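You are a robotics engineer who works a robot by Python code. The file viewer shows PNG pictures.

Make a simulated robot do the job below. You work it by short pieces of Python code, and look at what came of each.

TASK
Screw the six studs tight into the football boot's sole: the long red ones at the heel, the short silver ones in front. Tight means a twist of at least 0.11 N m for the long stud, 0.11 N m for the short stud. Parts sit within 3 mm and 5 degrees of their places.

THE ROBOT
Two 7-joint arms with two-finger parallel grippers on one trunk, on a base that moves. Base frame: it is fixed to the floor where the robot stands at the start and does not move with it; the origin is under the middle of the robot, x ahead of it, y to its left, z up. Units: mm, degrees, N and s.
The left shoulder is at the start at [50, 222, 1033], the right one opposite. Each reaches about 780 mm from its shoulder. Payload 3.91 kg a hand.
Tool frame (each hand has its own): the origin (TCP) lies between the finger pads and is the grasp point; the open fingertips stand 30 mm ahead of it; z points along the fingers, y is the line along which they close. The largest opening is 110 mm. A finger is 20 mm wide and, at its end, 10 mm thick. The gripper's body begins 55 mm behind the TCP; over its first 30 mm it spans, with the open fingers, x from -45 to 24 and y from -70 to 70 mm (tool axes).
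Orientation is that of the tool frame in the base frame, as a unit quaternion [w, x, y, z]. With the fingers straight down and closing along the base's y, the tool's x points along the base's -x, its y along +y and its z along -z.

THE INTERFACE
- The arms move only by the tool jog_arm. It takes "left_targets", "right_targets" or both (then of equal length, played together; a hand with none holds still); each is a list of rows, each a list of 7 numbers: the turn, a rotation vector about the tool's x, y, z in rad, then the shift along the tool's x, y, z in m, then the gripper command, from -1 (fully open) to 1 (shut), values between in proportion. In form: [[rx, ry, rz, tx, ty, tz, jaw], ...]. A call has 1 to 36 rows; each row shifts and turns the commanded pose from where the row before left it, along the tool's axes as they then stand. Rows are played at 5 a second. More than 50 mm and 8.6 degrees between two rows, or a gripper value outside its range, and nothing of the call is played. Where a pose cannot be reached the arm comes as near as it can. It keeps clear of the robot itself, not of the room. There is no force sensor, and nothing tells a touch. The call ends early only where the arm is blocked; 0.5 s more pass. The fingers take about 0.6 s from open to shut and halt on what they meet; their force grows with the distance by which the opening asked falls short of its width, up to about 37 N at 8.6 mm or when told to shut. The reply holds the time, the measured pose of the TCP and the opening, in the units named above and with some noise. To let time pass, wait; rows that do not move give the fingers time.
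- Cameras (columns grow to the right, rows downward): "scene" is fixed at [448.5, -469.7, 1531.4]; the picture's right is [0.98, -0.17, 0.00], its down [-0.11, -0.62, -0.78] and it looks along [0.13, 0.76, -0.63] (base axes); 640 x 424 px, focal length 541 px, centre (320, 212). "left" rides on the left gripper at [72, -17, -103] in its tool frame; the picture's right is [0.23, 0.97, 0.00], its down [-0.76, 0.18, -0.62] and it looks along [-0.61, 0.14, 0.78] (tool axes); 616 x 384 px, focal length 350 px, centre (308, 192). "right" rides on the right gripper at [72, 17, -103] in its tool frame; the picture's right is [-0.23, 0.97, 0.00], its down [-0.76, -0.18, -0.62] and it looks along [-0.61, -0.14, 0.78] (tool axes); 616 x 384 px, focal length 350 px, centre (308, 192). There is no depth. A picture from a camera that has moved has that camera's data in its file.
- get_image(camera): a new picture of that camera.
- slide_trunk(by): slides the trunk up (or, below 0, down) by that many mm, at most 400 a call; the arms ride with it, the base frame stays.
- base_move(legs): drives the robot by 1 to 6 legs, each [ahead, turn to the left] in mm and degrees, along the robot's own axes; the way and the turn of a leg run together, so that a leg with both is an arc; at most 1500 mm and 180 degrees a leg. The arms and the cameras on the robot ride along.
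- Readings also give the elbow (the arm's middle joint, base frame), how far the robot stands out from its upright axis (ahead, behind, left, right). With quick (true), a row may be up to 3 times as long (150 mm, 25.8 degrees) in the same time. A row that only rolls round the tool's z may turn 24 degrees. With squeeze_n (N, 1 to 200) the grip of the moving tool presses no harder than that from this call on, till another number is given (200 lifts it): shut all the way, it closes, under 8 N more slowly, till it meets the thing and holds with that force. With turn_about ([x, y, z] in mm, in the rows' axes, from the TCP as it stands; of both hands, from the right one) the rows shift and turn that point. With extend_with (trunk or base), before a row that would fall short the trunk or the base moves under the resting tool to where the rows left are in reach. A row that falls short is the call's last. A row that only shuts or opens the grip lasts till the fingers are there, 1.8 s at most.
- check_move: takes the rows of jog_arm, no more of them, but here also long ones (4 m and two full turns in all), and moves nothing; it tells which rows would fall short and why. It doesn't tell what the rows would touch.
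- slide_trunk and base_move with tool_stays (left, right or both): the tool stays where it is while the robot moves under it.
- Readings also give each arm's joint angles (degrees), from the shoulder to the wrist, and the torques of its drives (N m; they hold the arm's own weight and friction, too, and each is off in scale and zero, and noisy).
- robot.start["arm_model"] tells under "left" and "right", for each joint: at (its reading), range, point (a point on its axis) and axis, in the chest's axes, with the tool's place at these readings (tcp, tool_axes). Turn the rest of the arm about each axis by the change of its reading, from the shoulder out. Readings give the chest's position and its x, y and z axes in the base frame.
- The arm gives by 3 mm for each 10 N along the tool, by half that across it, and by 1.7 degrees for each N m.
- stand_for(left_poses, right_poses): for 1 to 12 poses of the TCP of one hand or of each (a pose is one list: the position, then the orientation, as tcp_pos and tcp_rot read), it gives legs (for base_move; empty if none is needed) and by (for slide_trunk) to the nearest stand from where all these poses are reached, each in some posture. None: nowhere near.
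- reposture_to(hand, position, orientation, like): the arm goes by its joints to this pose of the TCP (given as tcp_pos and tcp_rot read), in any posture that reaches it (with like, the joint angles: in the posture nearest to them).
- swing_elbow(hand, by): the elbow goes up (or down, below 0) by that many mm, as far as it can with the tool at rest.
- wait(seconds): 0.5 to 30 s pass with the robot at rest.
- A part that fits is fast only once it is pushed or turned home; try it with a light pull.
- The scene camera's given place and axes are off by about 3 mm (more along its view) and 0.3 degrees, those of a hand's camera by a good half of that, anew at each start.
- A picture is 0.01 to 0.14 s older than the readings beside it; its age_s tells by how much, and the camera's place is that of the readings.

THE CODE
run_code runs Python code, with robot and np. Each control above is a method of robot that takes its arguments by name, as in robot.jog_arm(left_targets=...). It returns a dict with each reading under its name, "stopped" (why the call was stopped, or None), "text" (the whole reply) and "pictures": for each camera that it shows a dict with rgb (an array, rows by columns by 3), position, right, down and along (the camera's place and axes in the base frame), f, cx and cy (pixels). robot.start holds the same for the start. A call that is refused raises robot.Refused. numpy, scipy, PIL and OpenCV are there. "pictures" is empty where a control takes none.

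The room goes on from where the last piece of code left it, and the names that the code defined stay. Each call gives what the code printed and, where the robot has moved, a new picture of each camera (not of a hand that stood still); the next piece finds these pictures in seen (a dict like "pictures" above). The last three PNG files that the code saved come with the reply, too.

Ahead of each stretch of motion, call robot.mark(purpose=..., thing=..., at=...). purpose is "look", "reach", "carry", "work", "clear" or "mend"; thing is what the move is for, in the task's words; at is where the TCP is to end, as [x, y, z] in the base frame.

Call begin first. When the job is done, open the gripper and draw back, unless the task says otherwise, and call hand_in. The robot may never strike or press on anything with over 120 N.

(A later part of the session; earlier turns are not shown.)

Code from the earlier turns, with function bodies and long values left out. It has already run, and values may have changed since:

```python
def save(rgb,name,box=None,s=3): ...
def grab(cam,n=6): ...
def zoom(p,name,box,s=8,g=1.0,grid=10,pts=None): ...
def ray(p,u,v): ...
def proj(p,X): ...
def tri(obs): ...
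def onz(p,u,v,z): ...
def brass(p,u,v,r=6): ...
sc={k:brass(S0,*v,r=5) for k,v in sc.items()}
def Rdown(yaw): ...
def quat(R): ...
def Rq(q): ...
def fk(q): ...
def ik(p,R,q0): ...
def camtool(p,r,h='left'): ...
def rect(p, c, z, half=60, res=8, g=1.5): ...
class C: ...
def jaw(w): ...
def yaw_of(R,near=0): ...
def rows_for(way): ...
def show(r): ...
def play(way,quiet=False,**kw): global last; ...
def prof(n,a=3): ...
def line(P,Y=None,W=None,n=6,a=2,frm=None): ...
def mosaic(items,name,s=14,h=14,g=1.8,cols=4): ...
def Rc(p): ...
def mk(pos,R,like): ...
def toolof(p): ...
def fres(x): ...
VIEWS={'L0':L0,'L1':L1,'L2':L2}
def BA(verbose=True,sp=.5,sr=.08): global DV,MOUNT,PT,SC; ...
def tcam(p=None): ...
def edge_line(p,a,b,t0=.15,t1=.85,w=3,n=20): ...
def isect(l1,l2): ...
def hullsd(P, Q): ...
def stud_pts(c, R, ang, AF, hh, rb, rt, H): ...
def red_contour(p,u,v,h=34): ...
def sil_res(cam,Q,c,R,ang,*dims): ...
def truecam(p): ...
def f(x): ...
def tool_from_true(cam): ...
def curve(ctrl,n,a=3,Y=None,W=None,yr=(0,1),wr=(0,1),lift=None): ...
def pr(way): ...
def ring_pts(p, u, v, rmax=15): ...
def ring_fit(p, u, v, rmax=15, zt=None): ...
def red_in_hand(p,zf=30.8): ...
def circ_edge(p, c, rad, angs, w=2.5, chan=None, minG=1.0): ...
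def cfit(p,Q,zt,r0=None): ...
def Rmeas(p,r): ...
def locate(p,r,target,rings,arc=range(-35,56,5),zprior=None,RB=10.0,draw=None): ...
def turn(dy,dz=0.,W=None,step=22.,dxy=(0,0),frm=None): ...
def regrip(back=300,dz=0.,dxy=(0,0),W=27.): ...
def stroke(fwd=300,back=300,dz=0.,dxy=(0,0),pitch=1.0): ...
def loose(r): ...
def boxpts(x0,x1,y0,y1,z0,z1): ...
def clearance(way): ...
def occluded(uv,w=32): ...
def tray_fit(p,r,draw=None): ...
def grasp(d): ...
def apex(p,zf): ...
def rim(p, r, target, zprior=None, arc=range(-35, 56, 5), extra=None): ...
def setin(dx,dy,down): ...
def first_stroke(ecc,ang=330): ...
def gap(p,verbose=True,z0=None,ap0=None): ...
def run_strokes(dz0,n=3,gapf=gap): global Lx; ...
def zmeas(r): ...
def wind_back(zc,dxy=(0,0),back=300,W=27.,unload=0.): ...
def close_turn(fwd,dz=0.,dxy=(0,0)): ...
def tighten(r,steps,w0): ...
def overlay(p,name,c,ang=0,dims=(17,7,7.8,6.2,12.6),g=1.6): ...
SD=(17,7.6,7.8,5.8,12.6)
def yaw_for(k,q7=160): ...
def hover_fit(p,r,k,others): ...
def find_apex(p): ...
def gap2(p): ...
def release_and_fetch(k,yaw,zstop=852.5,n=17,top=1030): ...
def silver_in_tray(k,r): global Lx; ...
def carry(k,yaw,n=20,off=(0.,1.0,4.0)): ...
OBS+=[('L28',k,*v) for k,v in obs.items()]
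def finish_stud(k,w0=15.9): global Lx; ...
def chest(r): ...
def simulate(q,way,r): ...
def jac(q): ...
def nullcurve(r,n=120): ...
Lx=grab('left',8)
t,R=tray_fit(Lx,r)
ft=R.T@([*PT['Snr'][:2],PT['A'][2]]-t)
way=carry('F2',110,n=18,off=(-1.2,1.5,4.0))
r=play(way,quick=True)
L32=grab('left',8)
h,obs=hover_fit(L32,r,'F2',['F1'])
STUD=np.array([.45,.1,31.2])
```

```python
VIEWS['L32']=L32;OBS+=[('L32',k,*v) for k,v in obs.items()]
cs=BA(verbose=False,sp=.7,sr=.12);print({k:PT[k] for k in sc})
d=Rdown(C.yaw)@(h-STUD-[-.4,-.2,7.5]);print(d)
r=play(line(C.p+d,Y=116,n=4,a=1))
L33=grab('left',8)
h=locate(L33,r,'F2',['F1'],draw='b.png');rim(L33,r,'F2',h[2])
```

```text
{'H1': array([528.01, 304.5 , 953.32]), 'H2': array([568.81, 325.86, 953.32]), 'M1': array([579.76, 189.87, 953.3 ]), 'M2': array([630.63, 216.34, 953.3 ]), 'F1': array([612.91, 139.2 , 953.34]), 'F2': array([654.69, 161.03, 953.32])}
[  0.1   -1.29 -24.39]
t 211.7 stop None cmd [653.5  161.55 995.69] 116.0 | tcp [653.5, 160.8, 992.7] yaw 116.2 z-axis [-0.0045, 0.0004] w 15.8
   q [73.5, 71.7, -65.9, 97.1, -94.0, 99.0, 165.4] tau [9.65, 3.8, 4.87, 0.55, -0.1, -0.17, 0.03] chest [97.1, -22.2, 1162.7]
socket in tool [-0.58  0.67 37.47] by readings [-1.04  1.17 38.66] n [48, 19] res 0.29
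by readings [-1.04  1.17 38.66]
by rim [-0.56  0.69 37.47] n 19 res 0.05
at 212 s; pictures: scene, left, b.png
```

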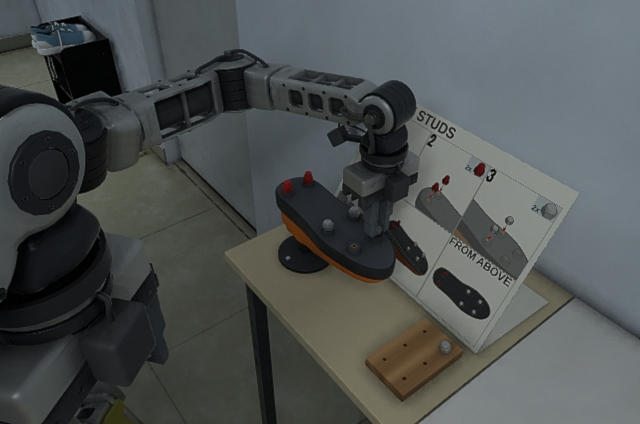

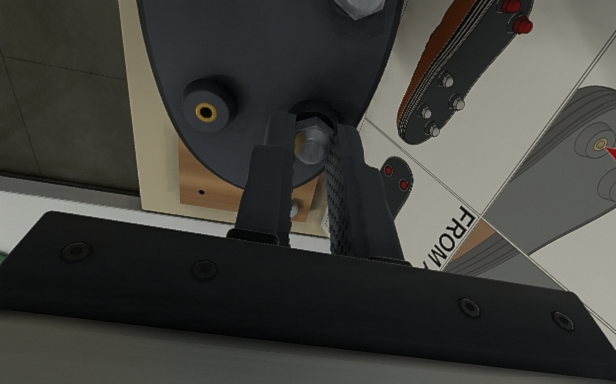

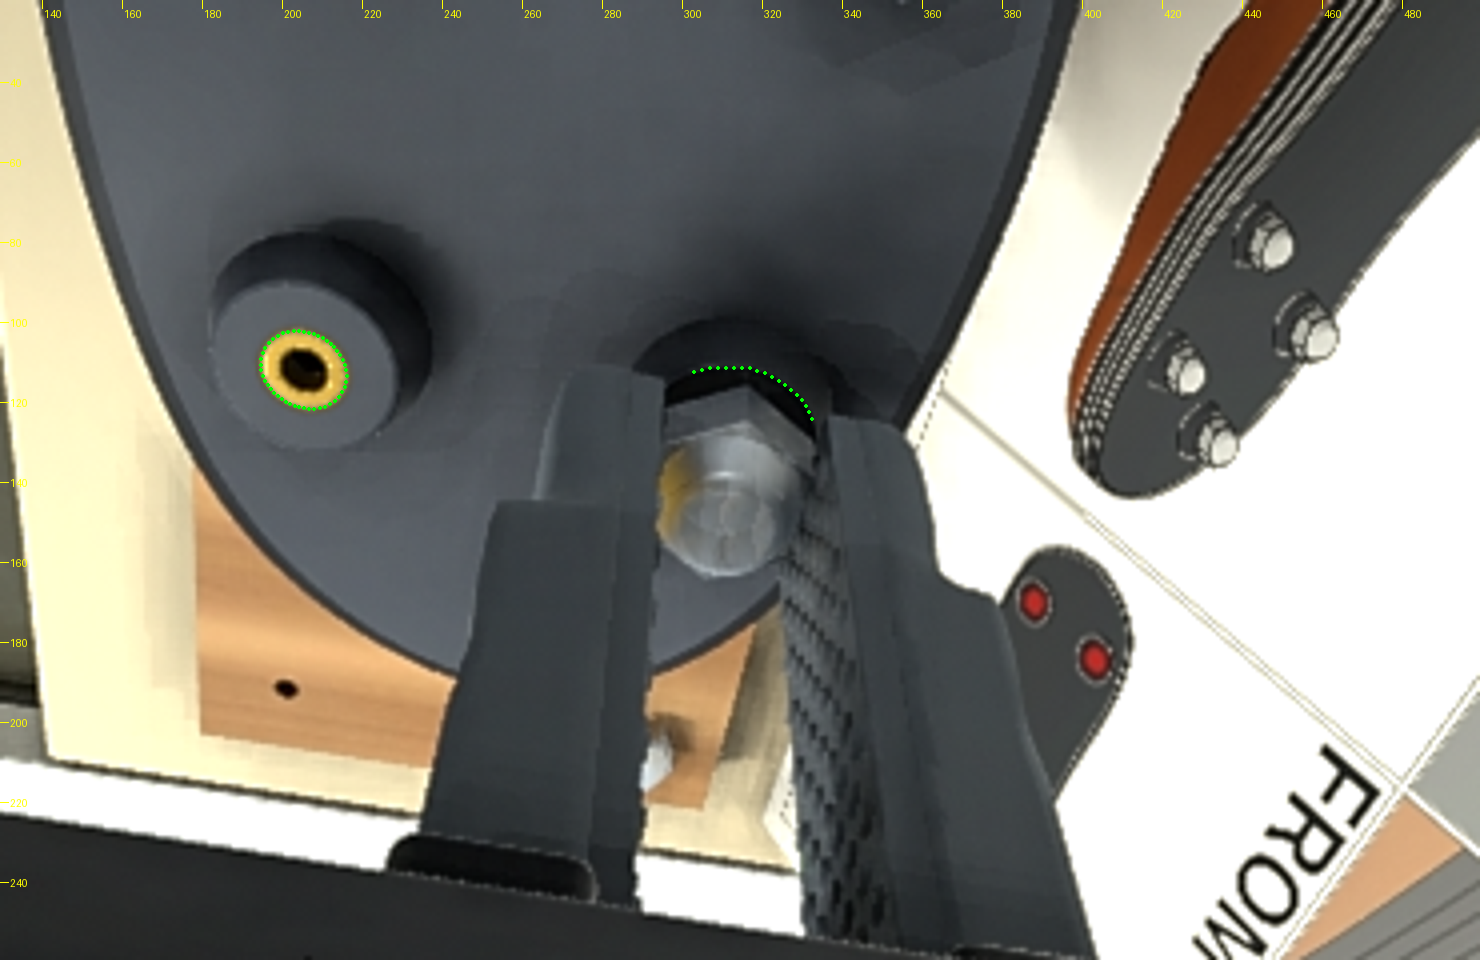

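```python
robot.mark(purpose='work',thing='screw in the third short stud',at=[654.7,161,986])
P=C.p+Rdown(C.yaw)@np.array([-1.15,0.5,0])
r=play([(P-[0,0,5.0*s],C.yaw,0) for s in(0.02,.15,.4,.68,.9,1)])
L34=grab('left',8)
h=locate(L34,r,'F2',['F1']);g0=gap2(L34)
if 3.0<g0<3.8 and abs(h[1]-.1)<.6:
    r=play(first_stroke((0.45,0.1)),quick=True)
    Lx=grab('left',8);gap2(Lx)
else: Lx=L34
zoom(Lx,'a.png',(255,90,385,210),8,2.1)
```

```text
t 213.1 stop None cmd [654.46 160.74 990.69] 116.0 | tcp [655.3, 159.7, 989.2] yaw 116.2 z-axis [-0.0011, -0.0017] w 15.8
   q [73.2, 71.5, -66.0, 96.9, -94.3, 98.5, 165.3] tau [8.24, 3.38, 3.78, 0.41, -0.02, -0.26, -0.01] chest [96.8, -22.3, 1162.8]
socket in tool [ 0.88  0.14 34.48] by readings [ 0.82  0.33 35.35] n [48, 19] res 0.26
apex [316.45 115.53] centre [ 1.01 -0.03] gap 3.40 contrast 12.3
t 216.7 stop None cmd [654.66 160.85 989.95] -214.0 | tcp [654.5, 160.2, 989.2] yaw -214.0 z-axis [0.0, 0.0] w 15.8
   q [74.8, 71.7, -68.1, 96.8, -93.9, 98.0, -164.7] tau [8.35, 3.24, 4.07, 0.82, 0.12, -0.36, -0.06] chest [96.7, -22.2, 1162.3]
apex [316.38 115.61] centre [ 0.97 -0.05] gap 2.80 contrast 12.3
at 217 s; pictures: scene, left, a.png
```

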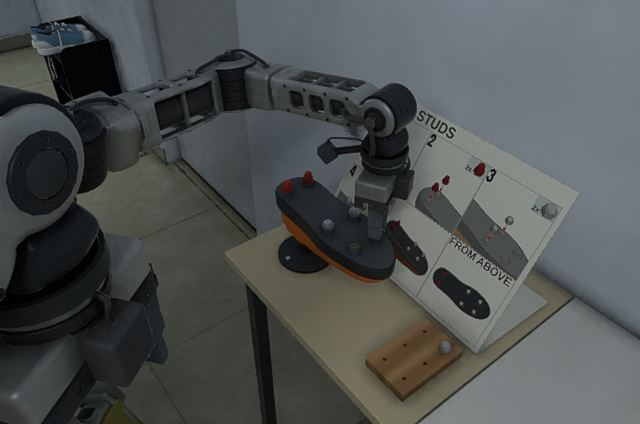

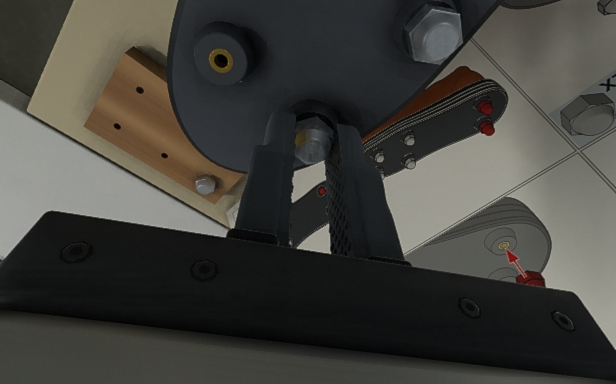

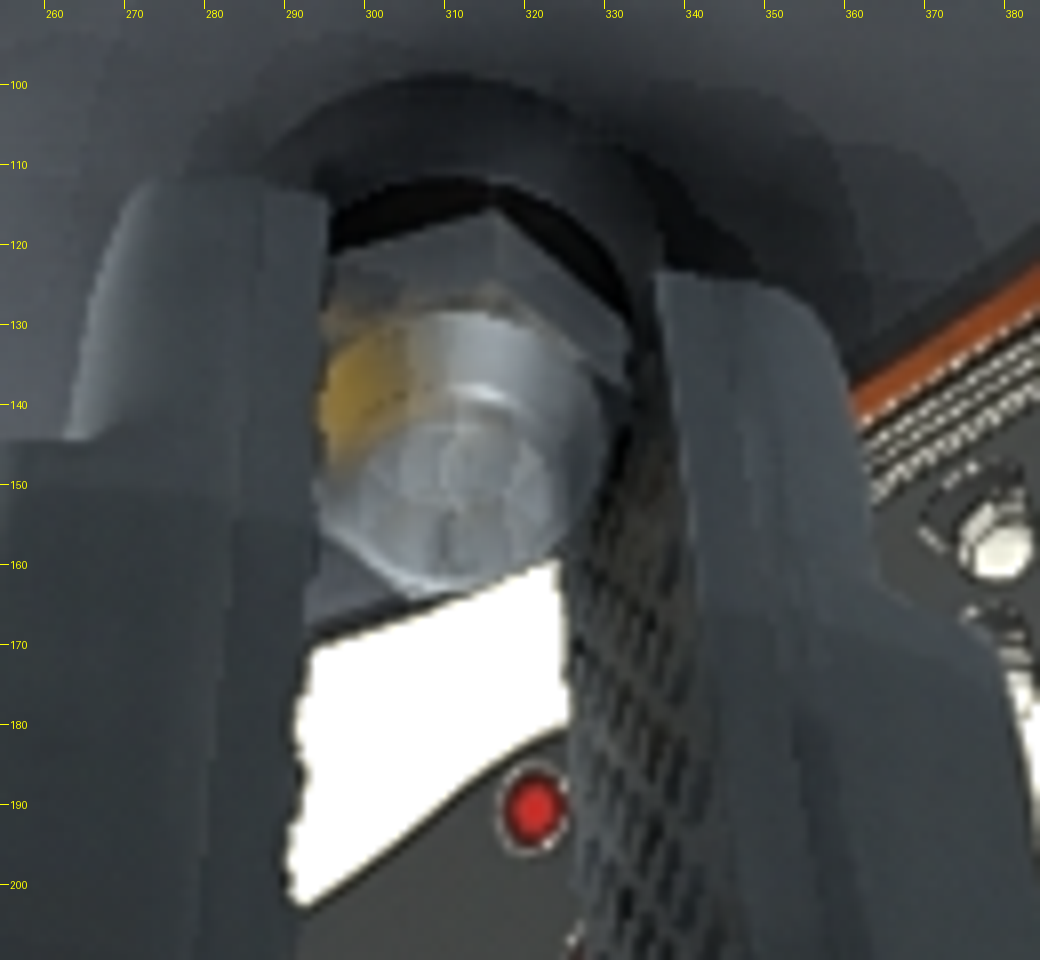

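```python
C.zoff=3.3
r=finish_stud('F2');print(r['left_elbow'])
Lx=grab('left',6)
zoom(Lx,'a.png',(255,90,385,210),8,2.1)
```

```text
t 220.3 stop None cmd [654.35 161.19 991.42] 86.0 | tcp [654.8, 160.0, 989.5] yaw 86.8 z-axis [0.0056, -0.003] w 26.8
   q [71.7, 71.5, -64.7, 97.1, -94.8, 98.2, 135.7] tau [9.95, 4.11, 5.12, 0.7, -0.03, 0.0, 0.0] chest [97.3, -20.2, 1164.9]
   z true 988.4
   stud in tool [ 0.12 -1.16 32.55] zoff 3.2
t 224.5 stop None cmd [653.59 161.24 990.76] -214.0 | tcp [654.8, 159.4, 988.1] yaw -213.9 z-axis [0.0031, 0.0032] w 15.8
   q [75.9, 71.7, -69.6, 97.0, -93.9, 97.5, -164.5] tau [10.19, 2.62, 4.59, 1.08, 0.59, 0.16, -0.06] chest [96.5, -20.6, 1161.7]
apex [316.88 113.93] centre [ 1.75 -0.03] gap 2.20 contrast 13.2
t 227.9 stop None cmd [653.59 161.24 990.85] 86.0 | tcp [654.7, 157.4, 988.1] yaw 86.4 z-axis [0.0029, 0.0027] w 27.1
   q [71.9, 71.4, -65.4, 97.3, -95.0, 97.9, 135.9] tau [9.89, 4.43, 5.1, 0.64, -0.07, -0.16, -0.06] chest [97.6, -21.3, 1166.8]
   z true 987.2
   stud in tool [ 1.55 -0.11 32.04] zoff 3.5
t 231.6 stop None cmd [653.59 161.24 990.19] -214.0 | tcp [656.6, 158.5, 987.7] yaw -214.1 z-axis [0.0032, -0.0031] w 16.1
   q [74.2, 71.9, -68.2, 97.1, -94.1, 96.9, -164.9] tau [8.93, 4.21, 4.5, 0.56, 0.54, 0.46, -0.05] chest [96.6, -21.3, 1166.5]
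apex [317.15 113.24] centre [2.08 0.01] gap 1.50 contrast 13.0
t 235.2 stop None cmd [653.59 161.24 990.77] 86.0 | tcp [654.1, 160.7, 986.8] yaw 86.6 z-axis [-0.0043, -0.0013] w 27.1
   q [71.3, 71.3, -64.5, 96.9, -94.8, 98.5, 135.6] tau [10.61, 3.57, 4.98, 0.2, -0.08, 0.02, -0.06] chest [97.0, -19.9, 1163.2]
   z true 985.6
   stud in tool [ 0.   -0.18 31.14] zoff 4.6
t 239.2 stop None cmd [653.59 161.24 991.57] -214.0 | tcp [654.3, 160.9, 987.2] yaw -214.1 z-axis [0.0025, 0.0013] w 15.6
   q [73.3, 71.7, -67.2, 97.1, -94.5, 97.3, -164.7] tau [10.37, 2.33, 5.42, 0.81, 0.3, -0.43, -0.02] chest [95.3, -20.9, 1164.9]
apex [316.45 116.04] centre [0.79 0.03] gap 0.60 contrast 12.7
t 242.8 stop None cmd [653.59 161.24 991.38] 86.0 | tcp [654.0, 160.7, 987.0] yaw 86.3 z-axis [0.0015, 0.0014] w 26.6
   q [72.0, 71.6, -65.4, 97.2, -94.8, 97.9, 135.5] tau [10.04, 3.52, 5.07, 0.09, -0.01, 0.01, 0.01] chest [95.9, -19.9, 1165.0]
   z true 986.0
   stud in tool [-0.24 -0.32 32.25] zoff 5.1
t 245.8 stop None cmd [653.59 161.24 990.94] -109.0 | tcp [653.4, 159.8, 986.6] yaw -108.7 z-axis [0.0032, 0.0023] w 15.6
   q [73.4, 71.8, -67.0, 97.2, -94.4, 97.8, -59.5] tau [10.06, 2.26, 5.47, 1.27, 0.63, -0.67, -0.16] chest [97.3, -21.6, 1161.9]
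apex [316.12 116.48] centre [ 0.57 -0.06] gap 0.30 contrast 9.5
t 246.5 stop None cmd [653.59 161.24 990.94] -129.0 | tcp [653.3, 159.5, 986.6] yaw -128.0 z-axis [0.0027, 0.0035] w 16.0
   q [73.2, 72.0, -67.5, 97.4, -94.5, 96.9, -78.7] tau [11.05, 2.72, 5.63, 1.67, 0.47, 0.01, -0.53] chest [96.8, -21.4, 1167.5]
extra 20
[451.6, 365.4, 1141.6]
at 246 s; pictures: scene, left, a.png
```

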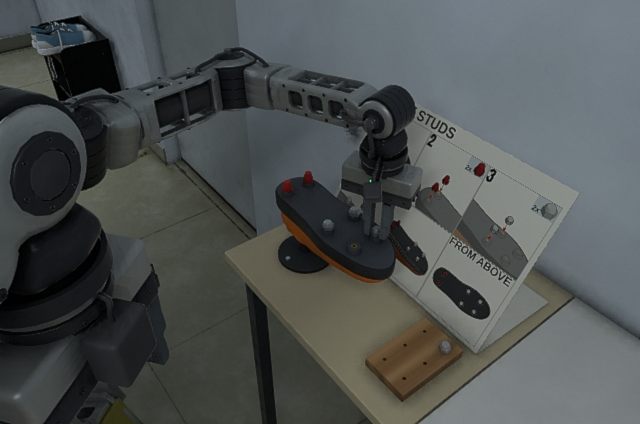

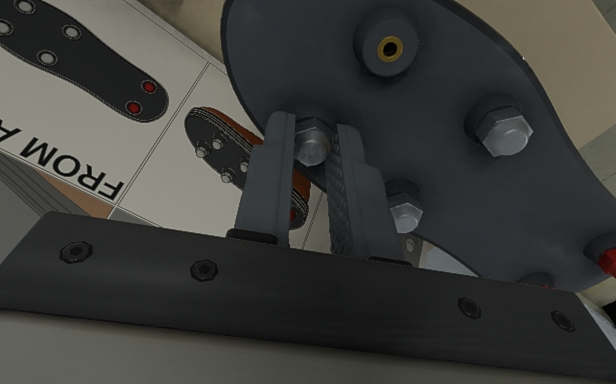

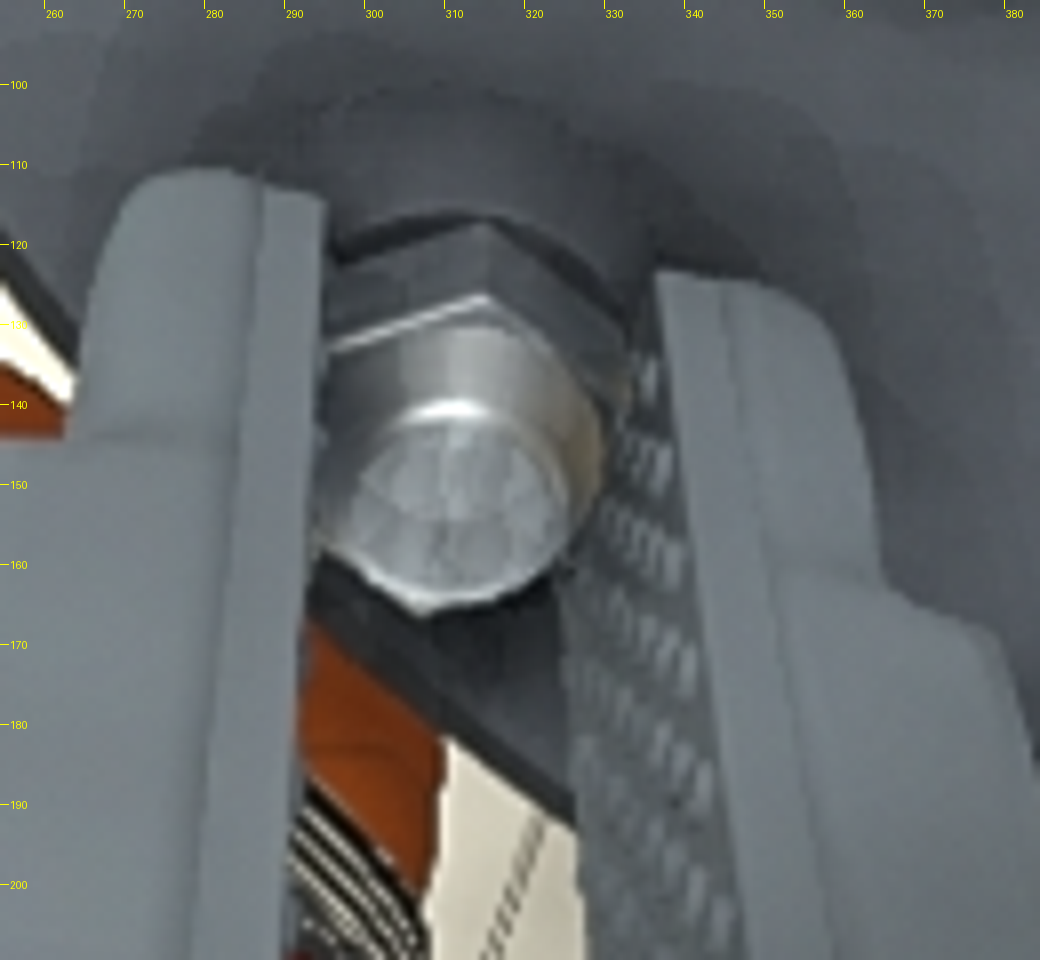

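```python
OFF=np.array([-1.5,1.2,4.5])
def release_and_fetch(k,yaw,zstop=852.5,n=17,top=1030):
    T=np.r_[PT[k][:2],0]+np.array([-2.2,0.8,zstop]);p=C.p.copy()
    way=[(p,C.yaw,30.)];w0=C.w;C.w=30.;hor=T[:2]-p[:2]
    way+=curve([[*p[:2],1012],[*p[:2],top],[*(p[:2]+hor*.5),top],[*T[:2],top],[*T[:2],960],[*T[:2],900],T],n=n,a=4,Y=yaw,W=32.,yr=(.15,.7))
    C.w=w0;return way
way=release_and_fetch('Sfar',-93,zstop=854.8,n=16,top=1032);cl=clearance(way);print(cl)
ck=robot.check_move(left_targets=rows_for(way))['text'];print(ck)
if 'every row' in ck and min(c[1] for c in cl)>14:
    robot.mark(purpose='reach',thing='last short silver stud',at=[740.5,21.4,847])
    r=play(way,quick=True);print(r['left_elbow'])
    ft=silver_in_tray('Sfar',r)
```

```text
[(-5, 111), (-1, 113), (10, 118), (99, 126), (99, 128), (99, 126), (99, 123), (99, 120), (99, 113), (77, 98), (80, 82), (81, 66), (56, 50), (56, 38), (56, 29), (56, 23), (56, 21)]
every row is in reach
t 250.6 stop None cmd [738.27  22.12 854.8 ] -93.0 | tcp [738.8, 20.2, 850.6] yaw -92.9 z-axis [-0.0028, 0.0001] w 31.5
   q [67.8, 35.8, -71.9, 55.7, -107.3, 83.9, -49.8] tau [15.19, 3.45, 3.66, 1.84, -0.04, -0.13, 0.03] chest [96.3, -21.5, 1167.5]
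[518.5, 201.1, 1075.5]
tool by tray [739.79  20.96 848.9 ] by readings [738.49  20.68 849.49] cmd-true [-1.52  1.16  5.9 ] n 63
foot in tool [-0.37 -0.75 33.12]
at 251 s; pictures: scene, left, b.png, a.png
```

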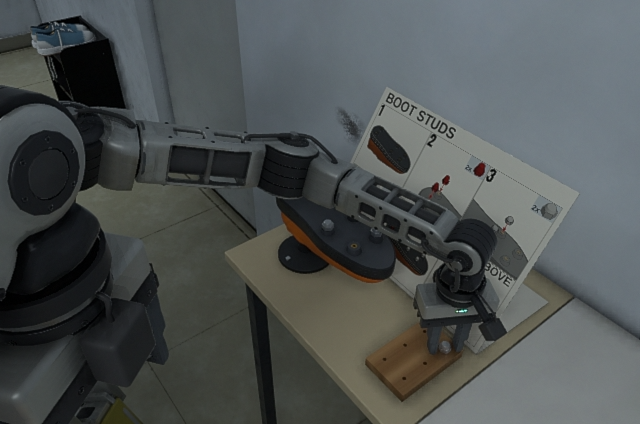

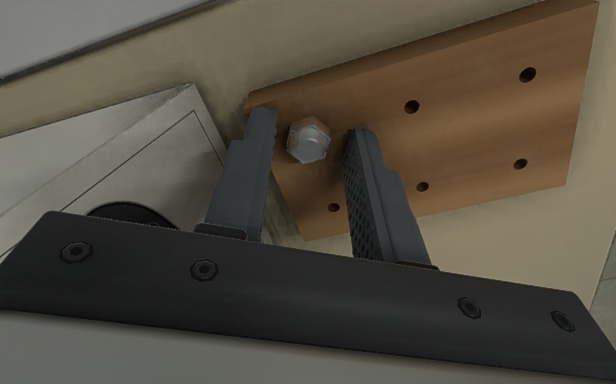

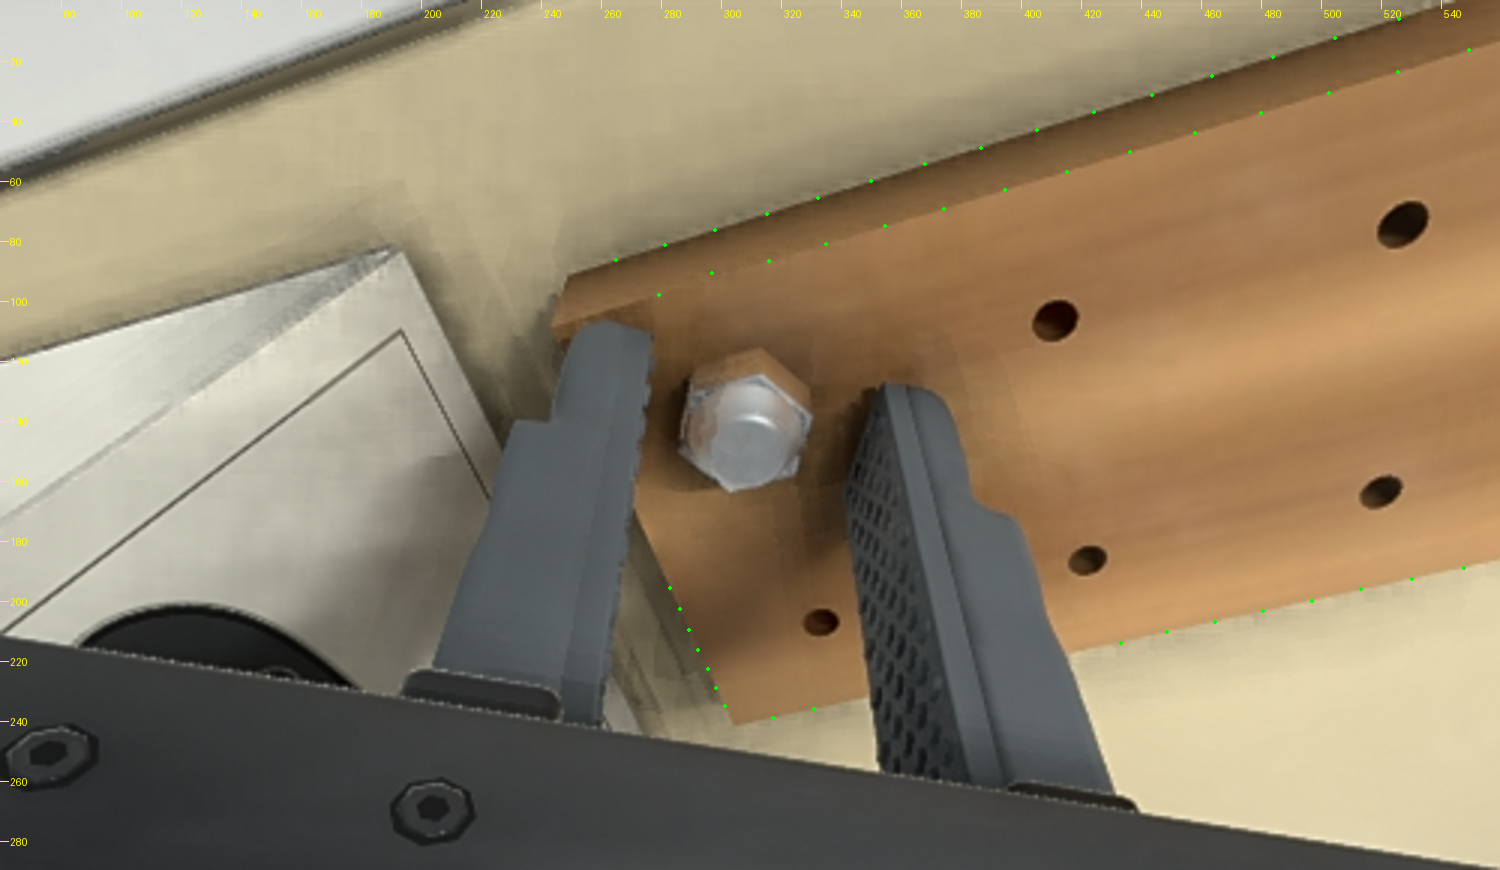

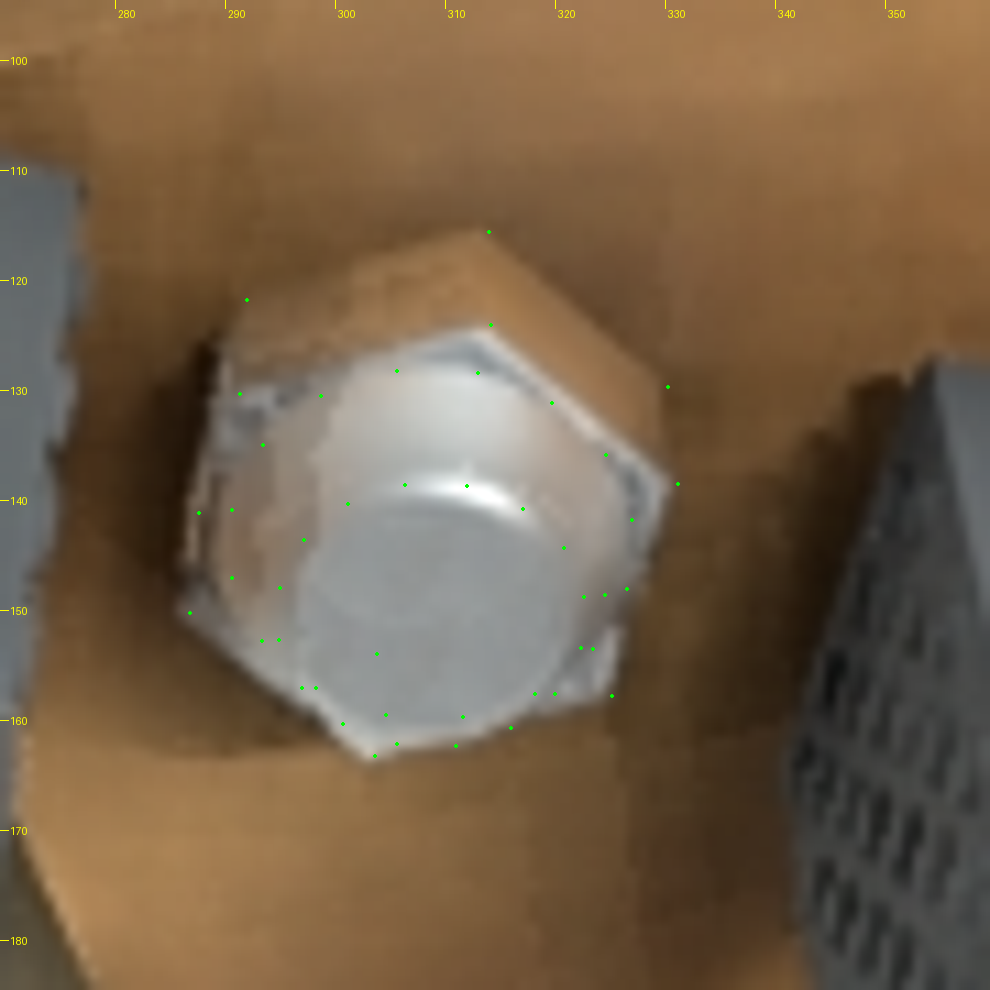

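```python
r=grasp([-0.3,-1.1,1.6])
Lx=grab('left',8);t,R=tray_fit(Lx,r);ft=R.T@([*PT['Sfar'][:2],PT['A'][2]]-t);print('foot in tool',ft)
overlay(Lx,'a.png',ft+[0,-.3,0],dims=SD,g=1.9);L35=Lx
way=carry('F1',101,n=18,off=(-1.2,1.0,4.3));pr(way);print(clearance(way));print(robot.check_move(left_targets=rows_for(way))['text'])
```

```text
t 251.8 stop None cmd [739.39  22.36 853.2 ] -93.0 | tcp [740.0, 20.7, 848.3] yaw -92.9 z-axis [-0.0028, 0.0001] w 15.9
   q [67.8, 35.5, -72.0, 55.0, -107.3, 83.7, -50.1] tau [15.69, 3.25, 3.74, 1.78, 0.0, -0.12, -0.01] chest [96.4, -21.4, 1167.5]
tool by tray [740.79  21.12 847.24] by readings [739.97  20.81 848.08] cmd-true [-1.41  1.25  5.96] n 61
foot in tool [-0.15  0.22 31.46]
[739.4  22.4 856.3] -93.0 0.0 | step 3.1 0.0
[739.4  22.4 864.6] -93.0 0.0 | step 8.3 0.0
[739.4  22.4 878.1] -93.0 0.0 | step 13.5 0.0
[739.3  22.5 896.8] -93.0 0.0 | step 18.7 0.0
[739.   22.7 920.7] -93.0 0.0 | step 23.9 0.0
[738.2  23.4 944.6] -84.3 0.0 | step 23.9 8.7
[736.7  24.8 968.4] -72.3 0.0 | step 23.9 12.0
[733.6  27.7 991.9] -58.0 0.0 | step 23.9 14.4
[ 726.5   34.3 1013.6] -41.7 0.0 | step 23.8 16.3
[ 712.4   47.3 1027.3] -24.1 0.0 | step 23.5 17.6
[ 695.2   63.2 1031.9] -5.7 0.0 | step 23.8 18.4
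[ 677.7   79.3 1033.4] 13.0 0.0 | step 23.9 18.7
[ 660.1   95.5 1033.4] 31.4 0.0 | step 23.9 18.4
[ 642.6  111.7 1031.6] 49.0 0.0 | step 23.9 17.6
[ 629.   124.2 1028.6] 65.4 0.0 | step 18.7 16.3
[ 619.5  133.  1025. ] 79.8 0.0 | step 13.5 14.5
[ 613.8  138.3 1022. ] 91.9 0.0 | step 8.3 12.1
[ 611.7  140.2 1020.6] 101.0 0.0 | step 3.1 9.1
[(56, 21), (56, 25), (56, 33), (56, 42), (55, 55), (83, 67), (86, 81), (89, 95), (92, 108), (99, 123), (99, 128), (99, 135), (99, 147), (99, 158), (99, 159), (99, 158), (99, 157), (99, 157)]
every row is in reach
at 252 s; pictures: scene, left, a.png
```

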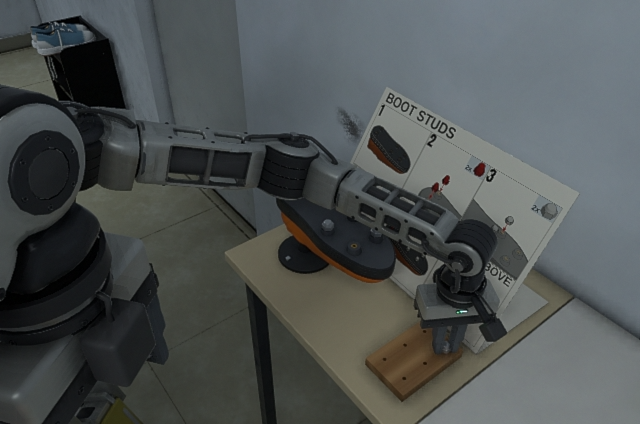

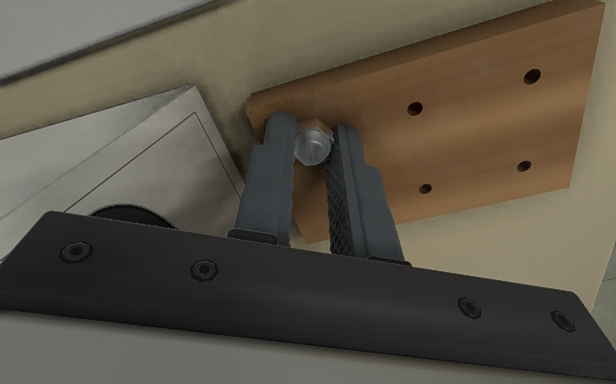

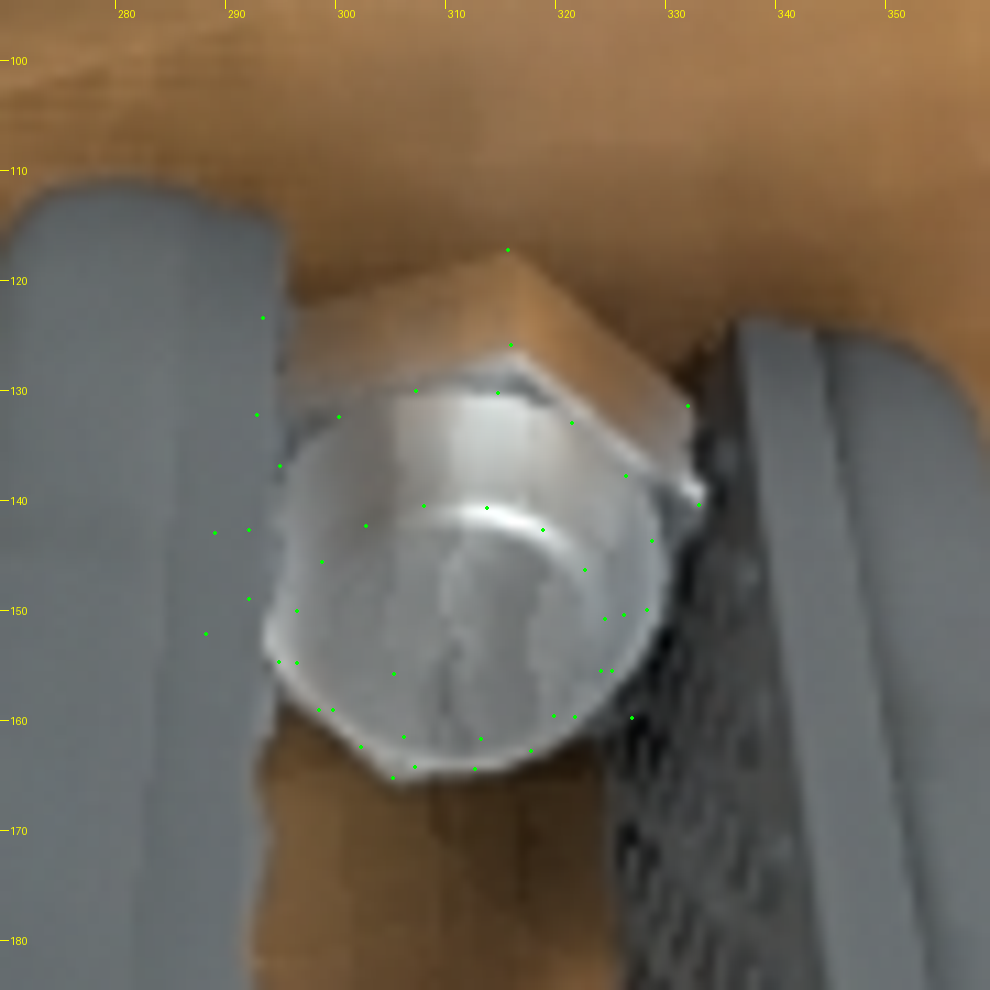

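```python
robot.mark(purpose='carry',thing='last short silver stud to the front pair',at=[613,139,988])
r=play(way,quick=True)
L36=grab('left',8)
h,obs=hover_fit(L36,r,'F1',[])
STUD=np.array([-.2,.1,31.5])
overlay(L36,'a.png',STUD,dims=SD,g=2.2)
```

```text
t 255.9 stop None cmd [ 611.71  140.2  1020.64] 101.0 | tcp [612.7, 137.0, 1015.9] yaw 101.3 z-axis [0.0, 0.0] w 15.9
   q [73.2, 72.6, -62.1, 107.6, -91.2, 102.8, 160.0] tau [9.74, 3.79, 4.89, 0.13, 0.0, -0.01, 0.01] chest [96.5, -20.3, 1165.7]
by readings [ 0.98  1.06 62.15]
F1 [312.27 106.09] r 4.65 res 0.04
socket in tool [ 0.56  0.94 61.97]
at 256 s; pictures: scene, left, a.png
```

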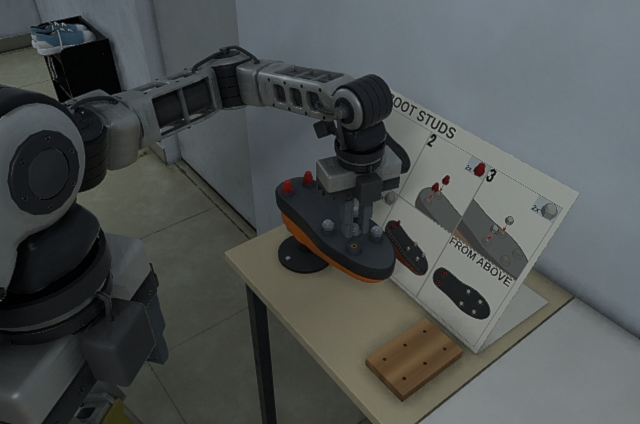

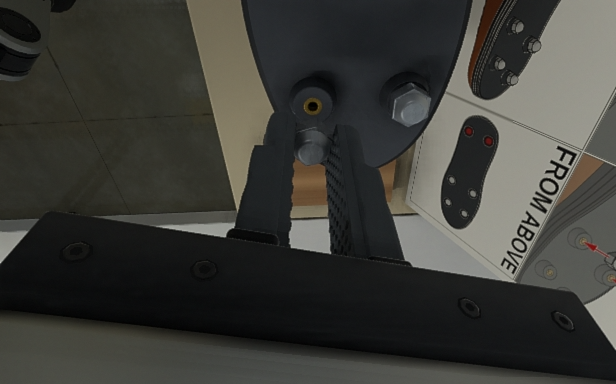

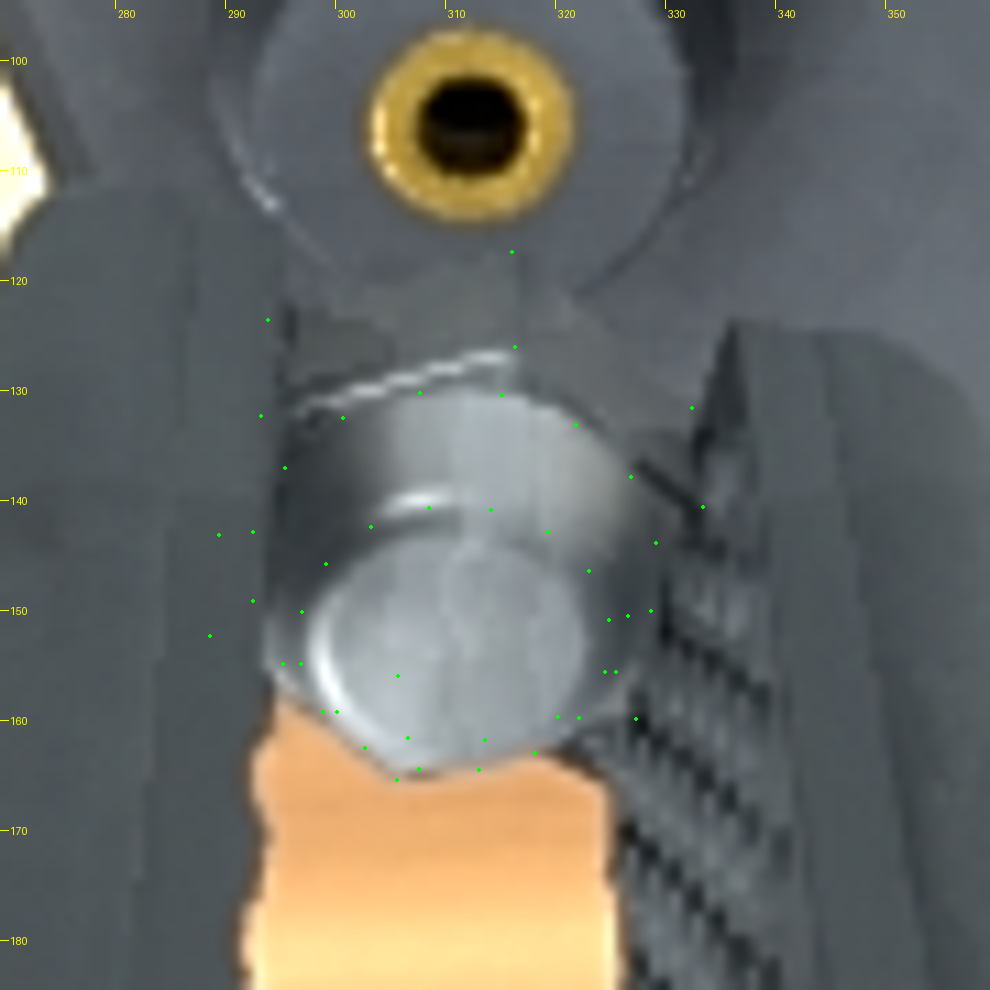

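```python
h=onz(tcam(),*obs['F1'],61.5)
d=Rdown(C.yaw)@(h-STUD-[0,-.3,7.5]);print(d)
r=play(line(C.p+d,Y=106,n=4,a=1))
L37=grab('left',8)
h,Q=rim(L37,r,'F1',38.4)
# depth check from the fitted neighbour stud's boss
R=Rmeas(L37,r);o=R.T@(PT['F2']-PT['F1'])
zoom(L37,'a.png',(255,80,455,210),7,2.0,pts=np.r_[Q,proj(tcam(),h+o+10*np.stack([np.cos(np.linspace(-1.5,1,14)),np.sin(np.linspace(-1.5,1,14)),np.zeros(14)],1))])
```

```text
[  0.88   1.15 -22.5 ]
t 257.0 stop None cmd [612.58 141.36 998.14] 106.0 | tcp [614.6, 140.2, 993.8] yaw 106.1 z-axis [-0.0032, 0.0024] w 15.9
   q [70.4, 73.4, -63.2, 107.7, -92.8, 99.3, 164.0] tau [9.29, 4.48, 4.89, 0.61, -0.05, -0.14, -0.06] chest [96.6, -20.3, 1165.6]
by readings [-1.36 -1.21 39.81]
by rim [-0.32 -0.76 38.4 ] n 19 res 0.06
at 257 s; pictures: scene, left, a.png
```

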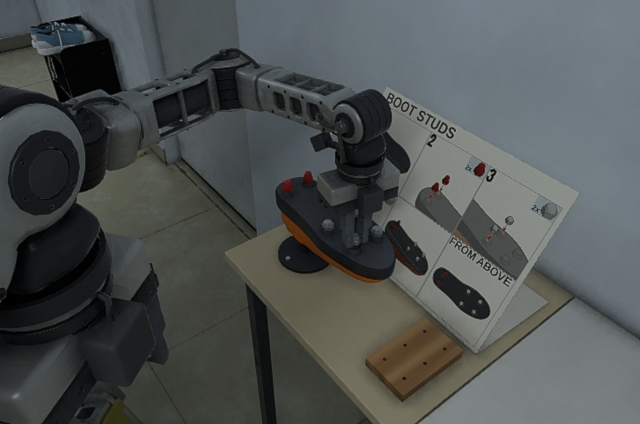

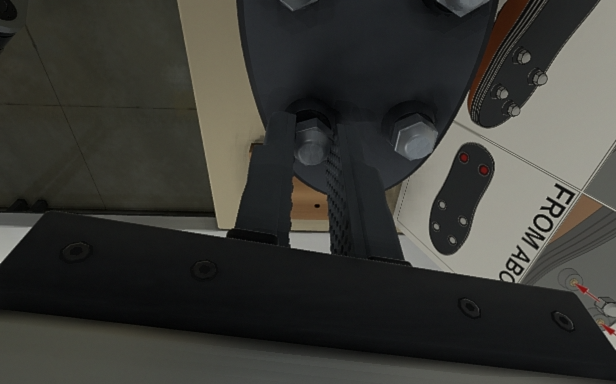

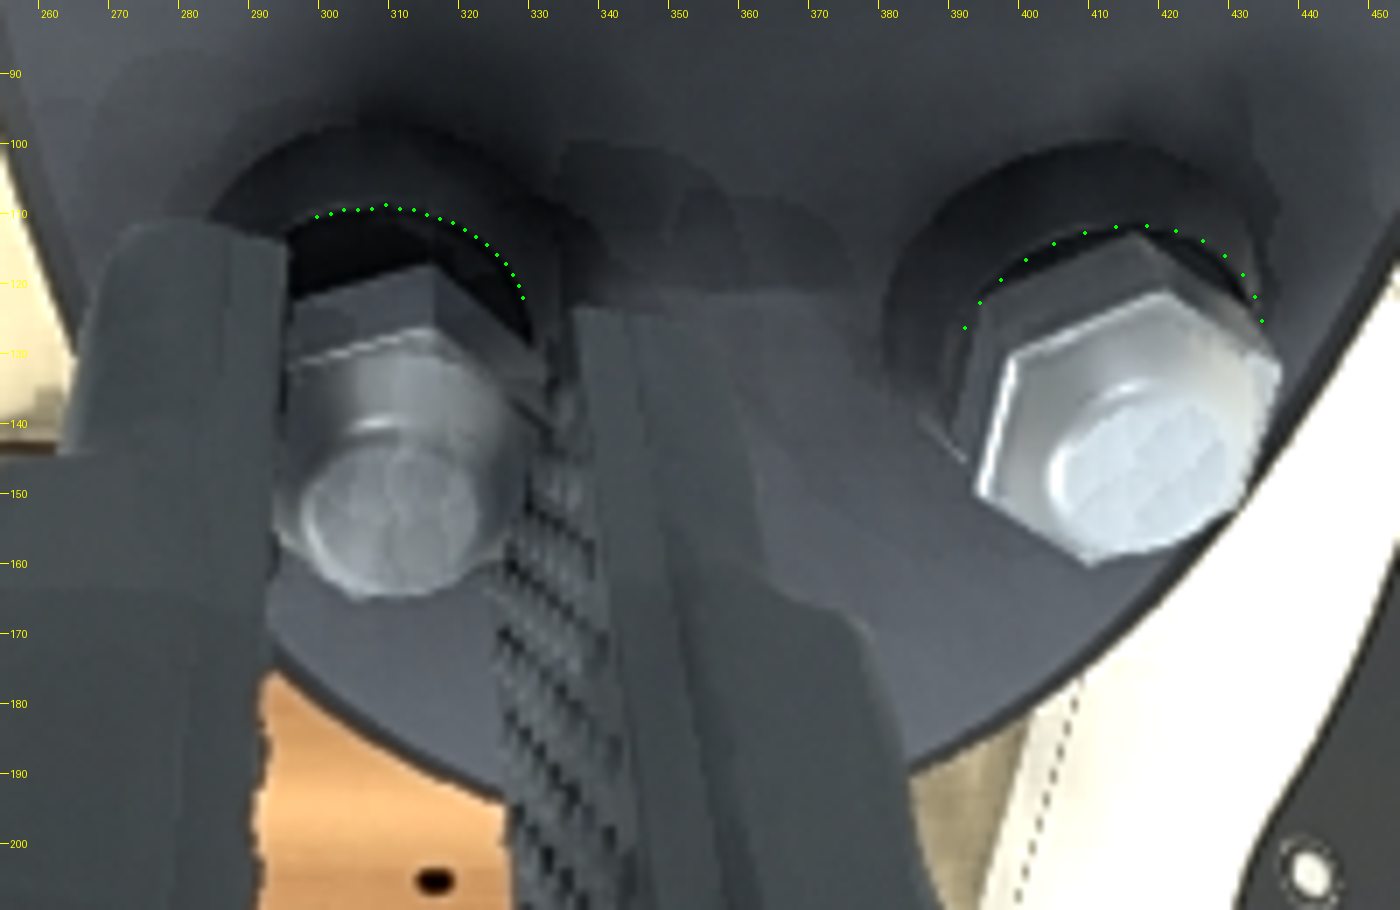

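```python
robot.mark(purpose='work',thing='screw in the last short stud',at=[613,139,986])
r=setin(-0.35,-0.7,5.8)
L38=grab('left',8)
h,Q=rim(L38,r,'F1',34.8);g0=gap2(L38)
if 3.0<g0<3.8 and abs(h[1]-.1)<.6:
    r=play(first_stroke((-0.2,0.1)),quick=True)
    Lx=grab('left',8);gap2(Lx)
else: Lx=L38
zoom(Lx,'a.png',(255,90,385,210),8,2.1)
```

```text
t 258.1 stop None cmd [612.01 140.83 992.34] 106.0 | tcp [612.4, 139.2, 989.6] yaw 106.0 z-axis [0.0, 0.0] w 15.9
   q [69.8, 73.4, -63.5, 107.9, -93.2, 98.5, 164.1] tau [8.2, 3.61, 4.27, -0.05, -0.19, 0.0, 0.05] chest [96.4, -20.5, 1165.7]
by readings [-0.13  0.53 35.85]
by rim [ 0.1   0.21 34.8 ] n 19 res 0.05
apex [316.06 116.91] centre [ 0.37 -0.03] gap 3.40 contrast 11.1
t 261.7 stop None cmd [611.95 140.73 991.61] -224.0 | tcp [611.8, 139.6, 988.9] yaw -223.9 z-axis [0.0004, -0.0045] w 15.9
   q [71.7, 73.9, -65.4, 108.1, -92.6, 97.9, -165.7] tau [7.73, 4.12, 3.96, 0.62, 0.41, 0.17, -0.06] chest [96.4, -21.7, 1161.9]
apex [316.18 117.06] centre [0.31 0.03] gap 2.60 contrast 11.4
at 262 s; pictures: scene, left, a.png
```

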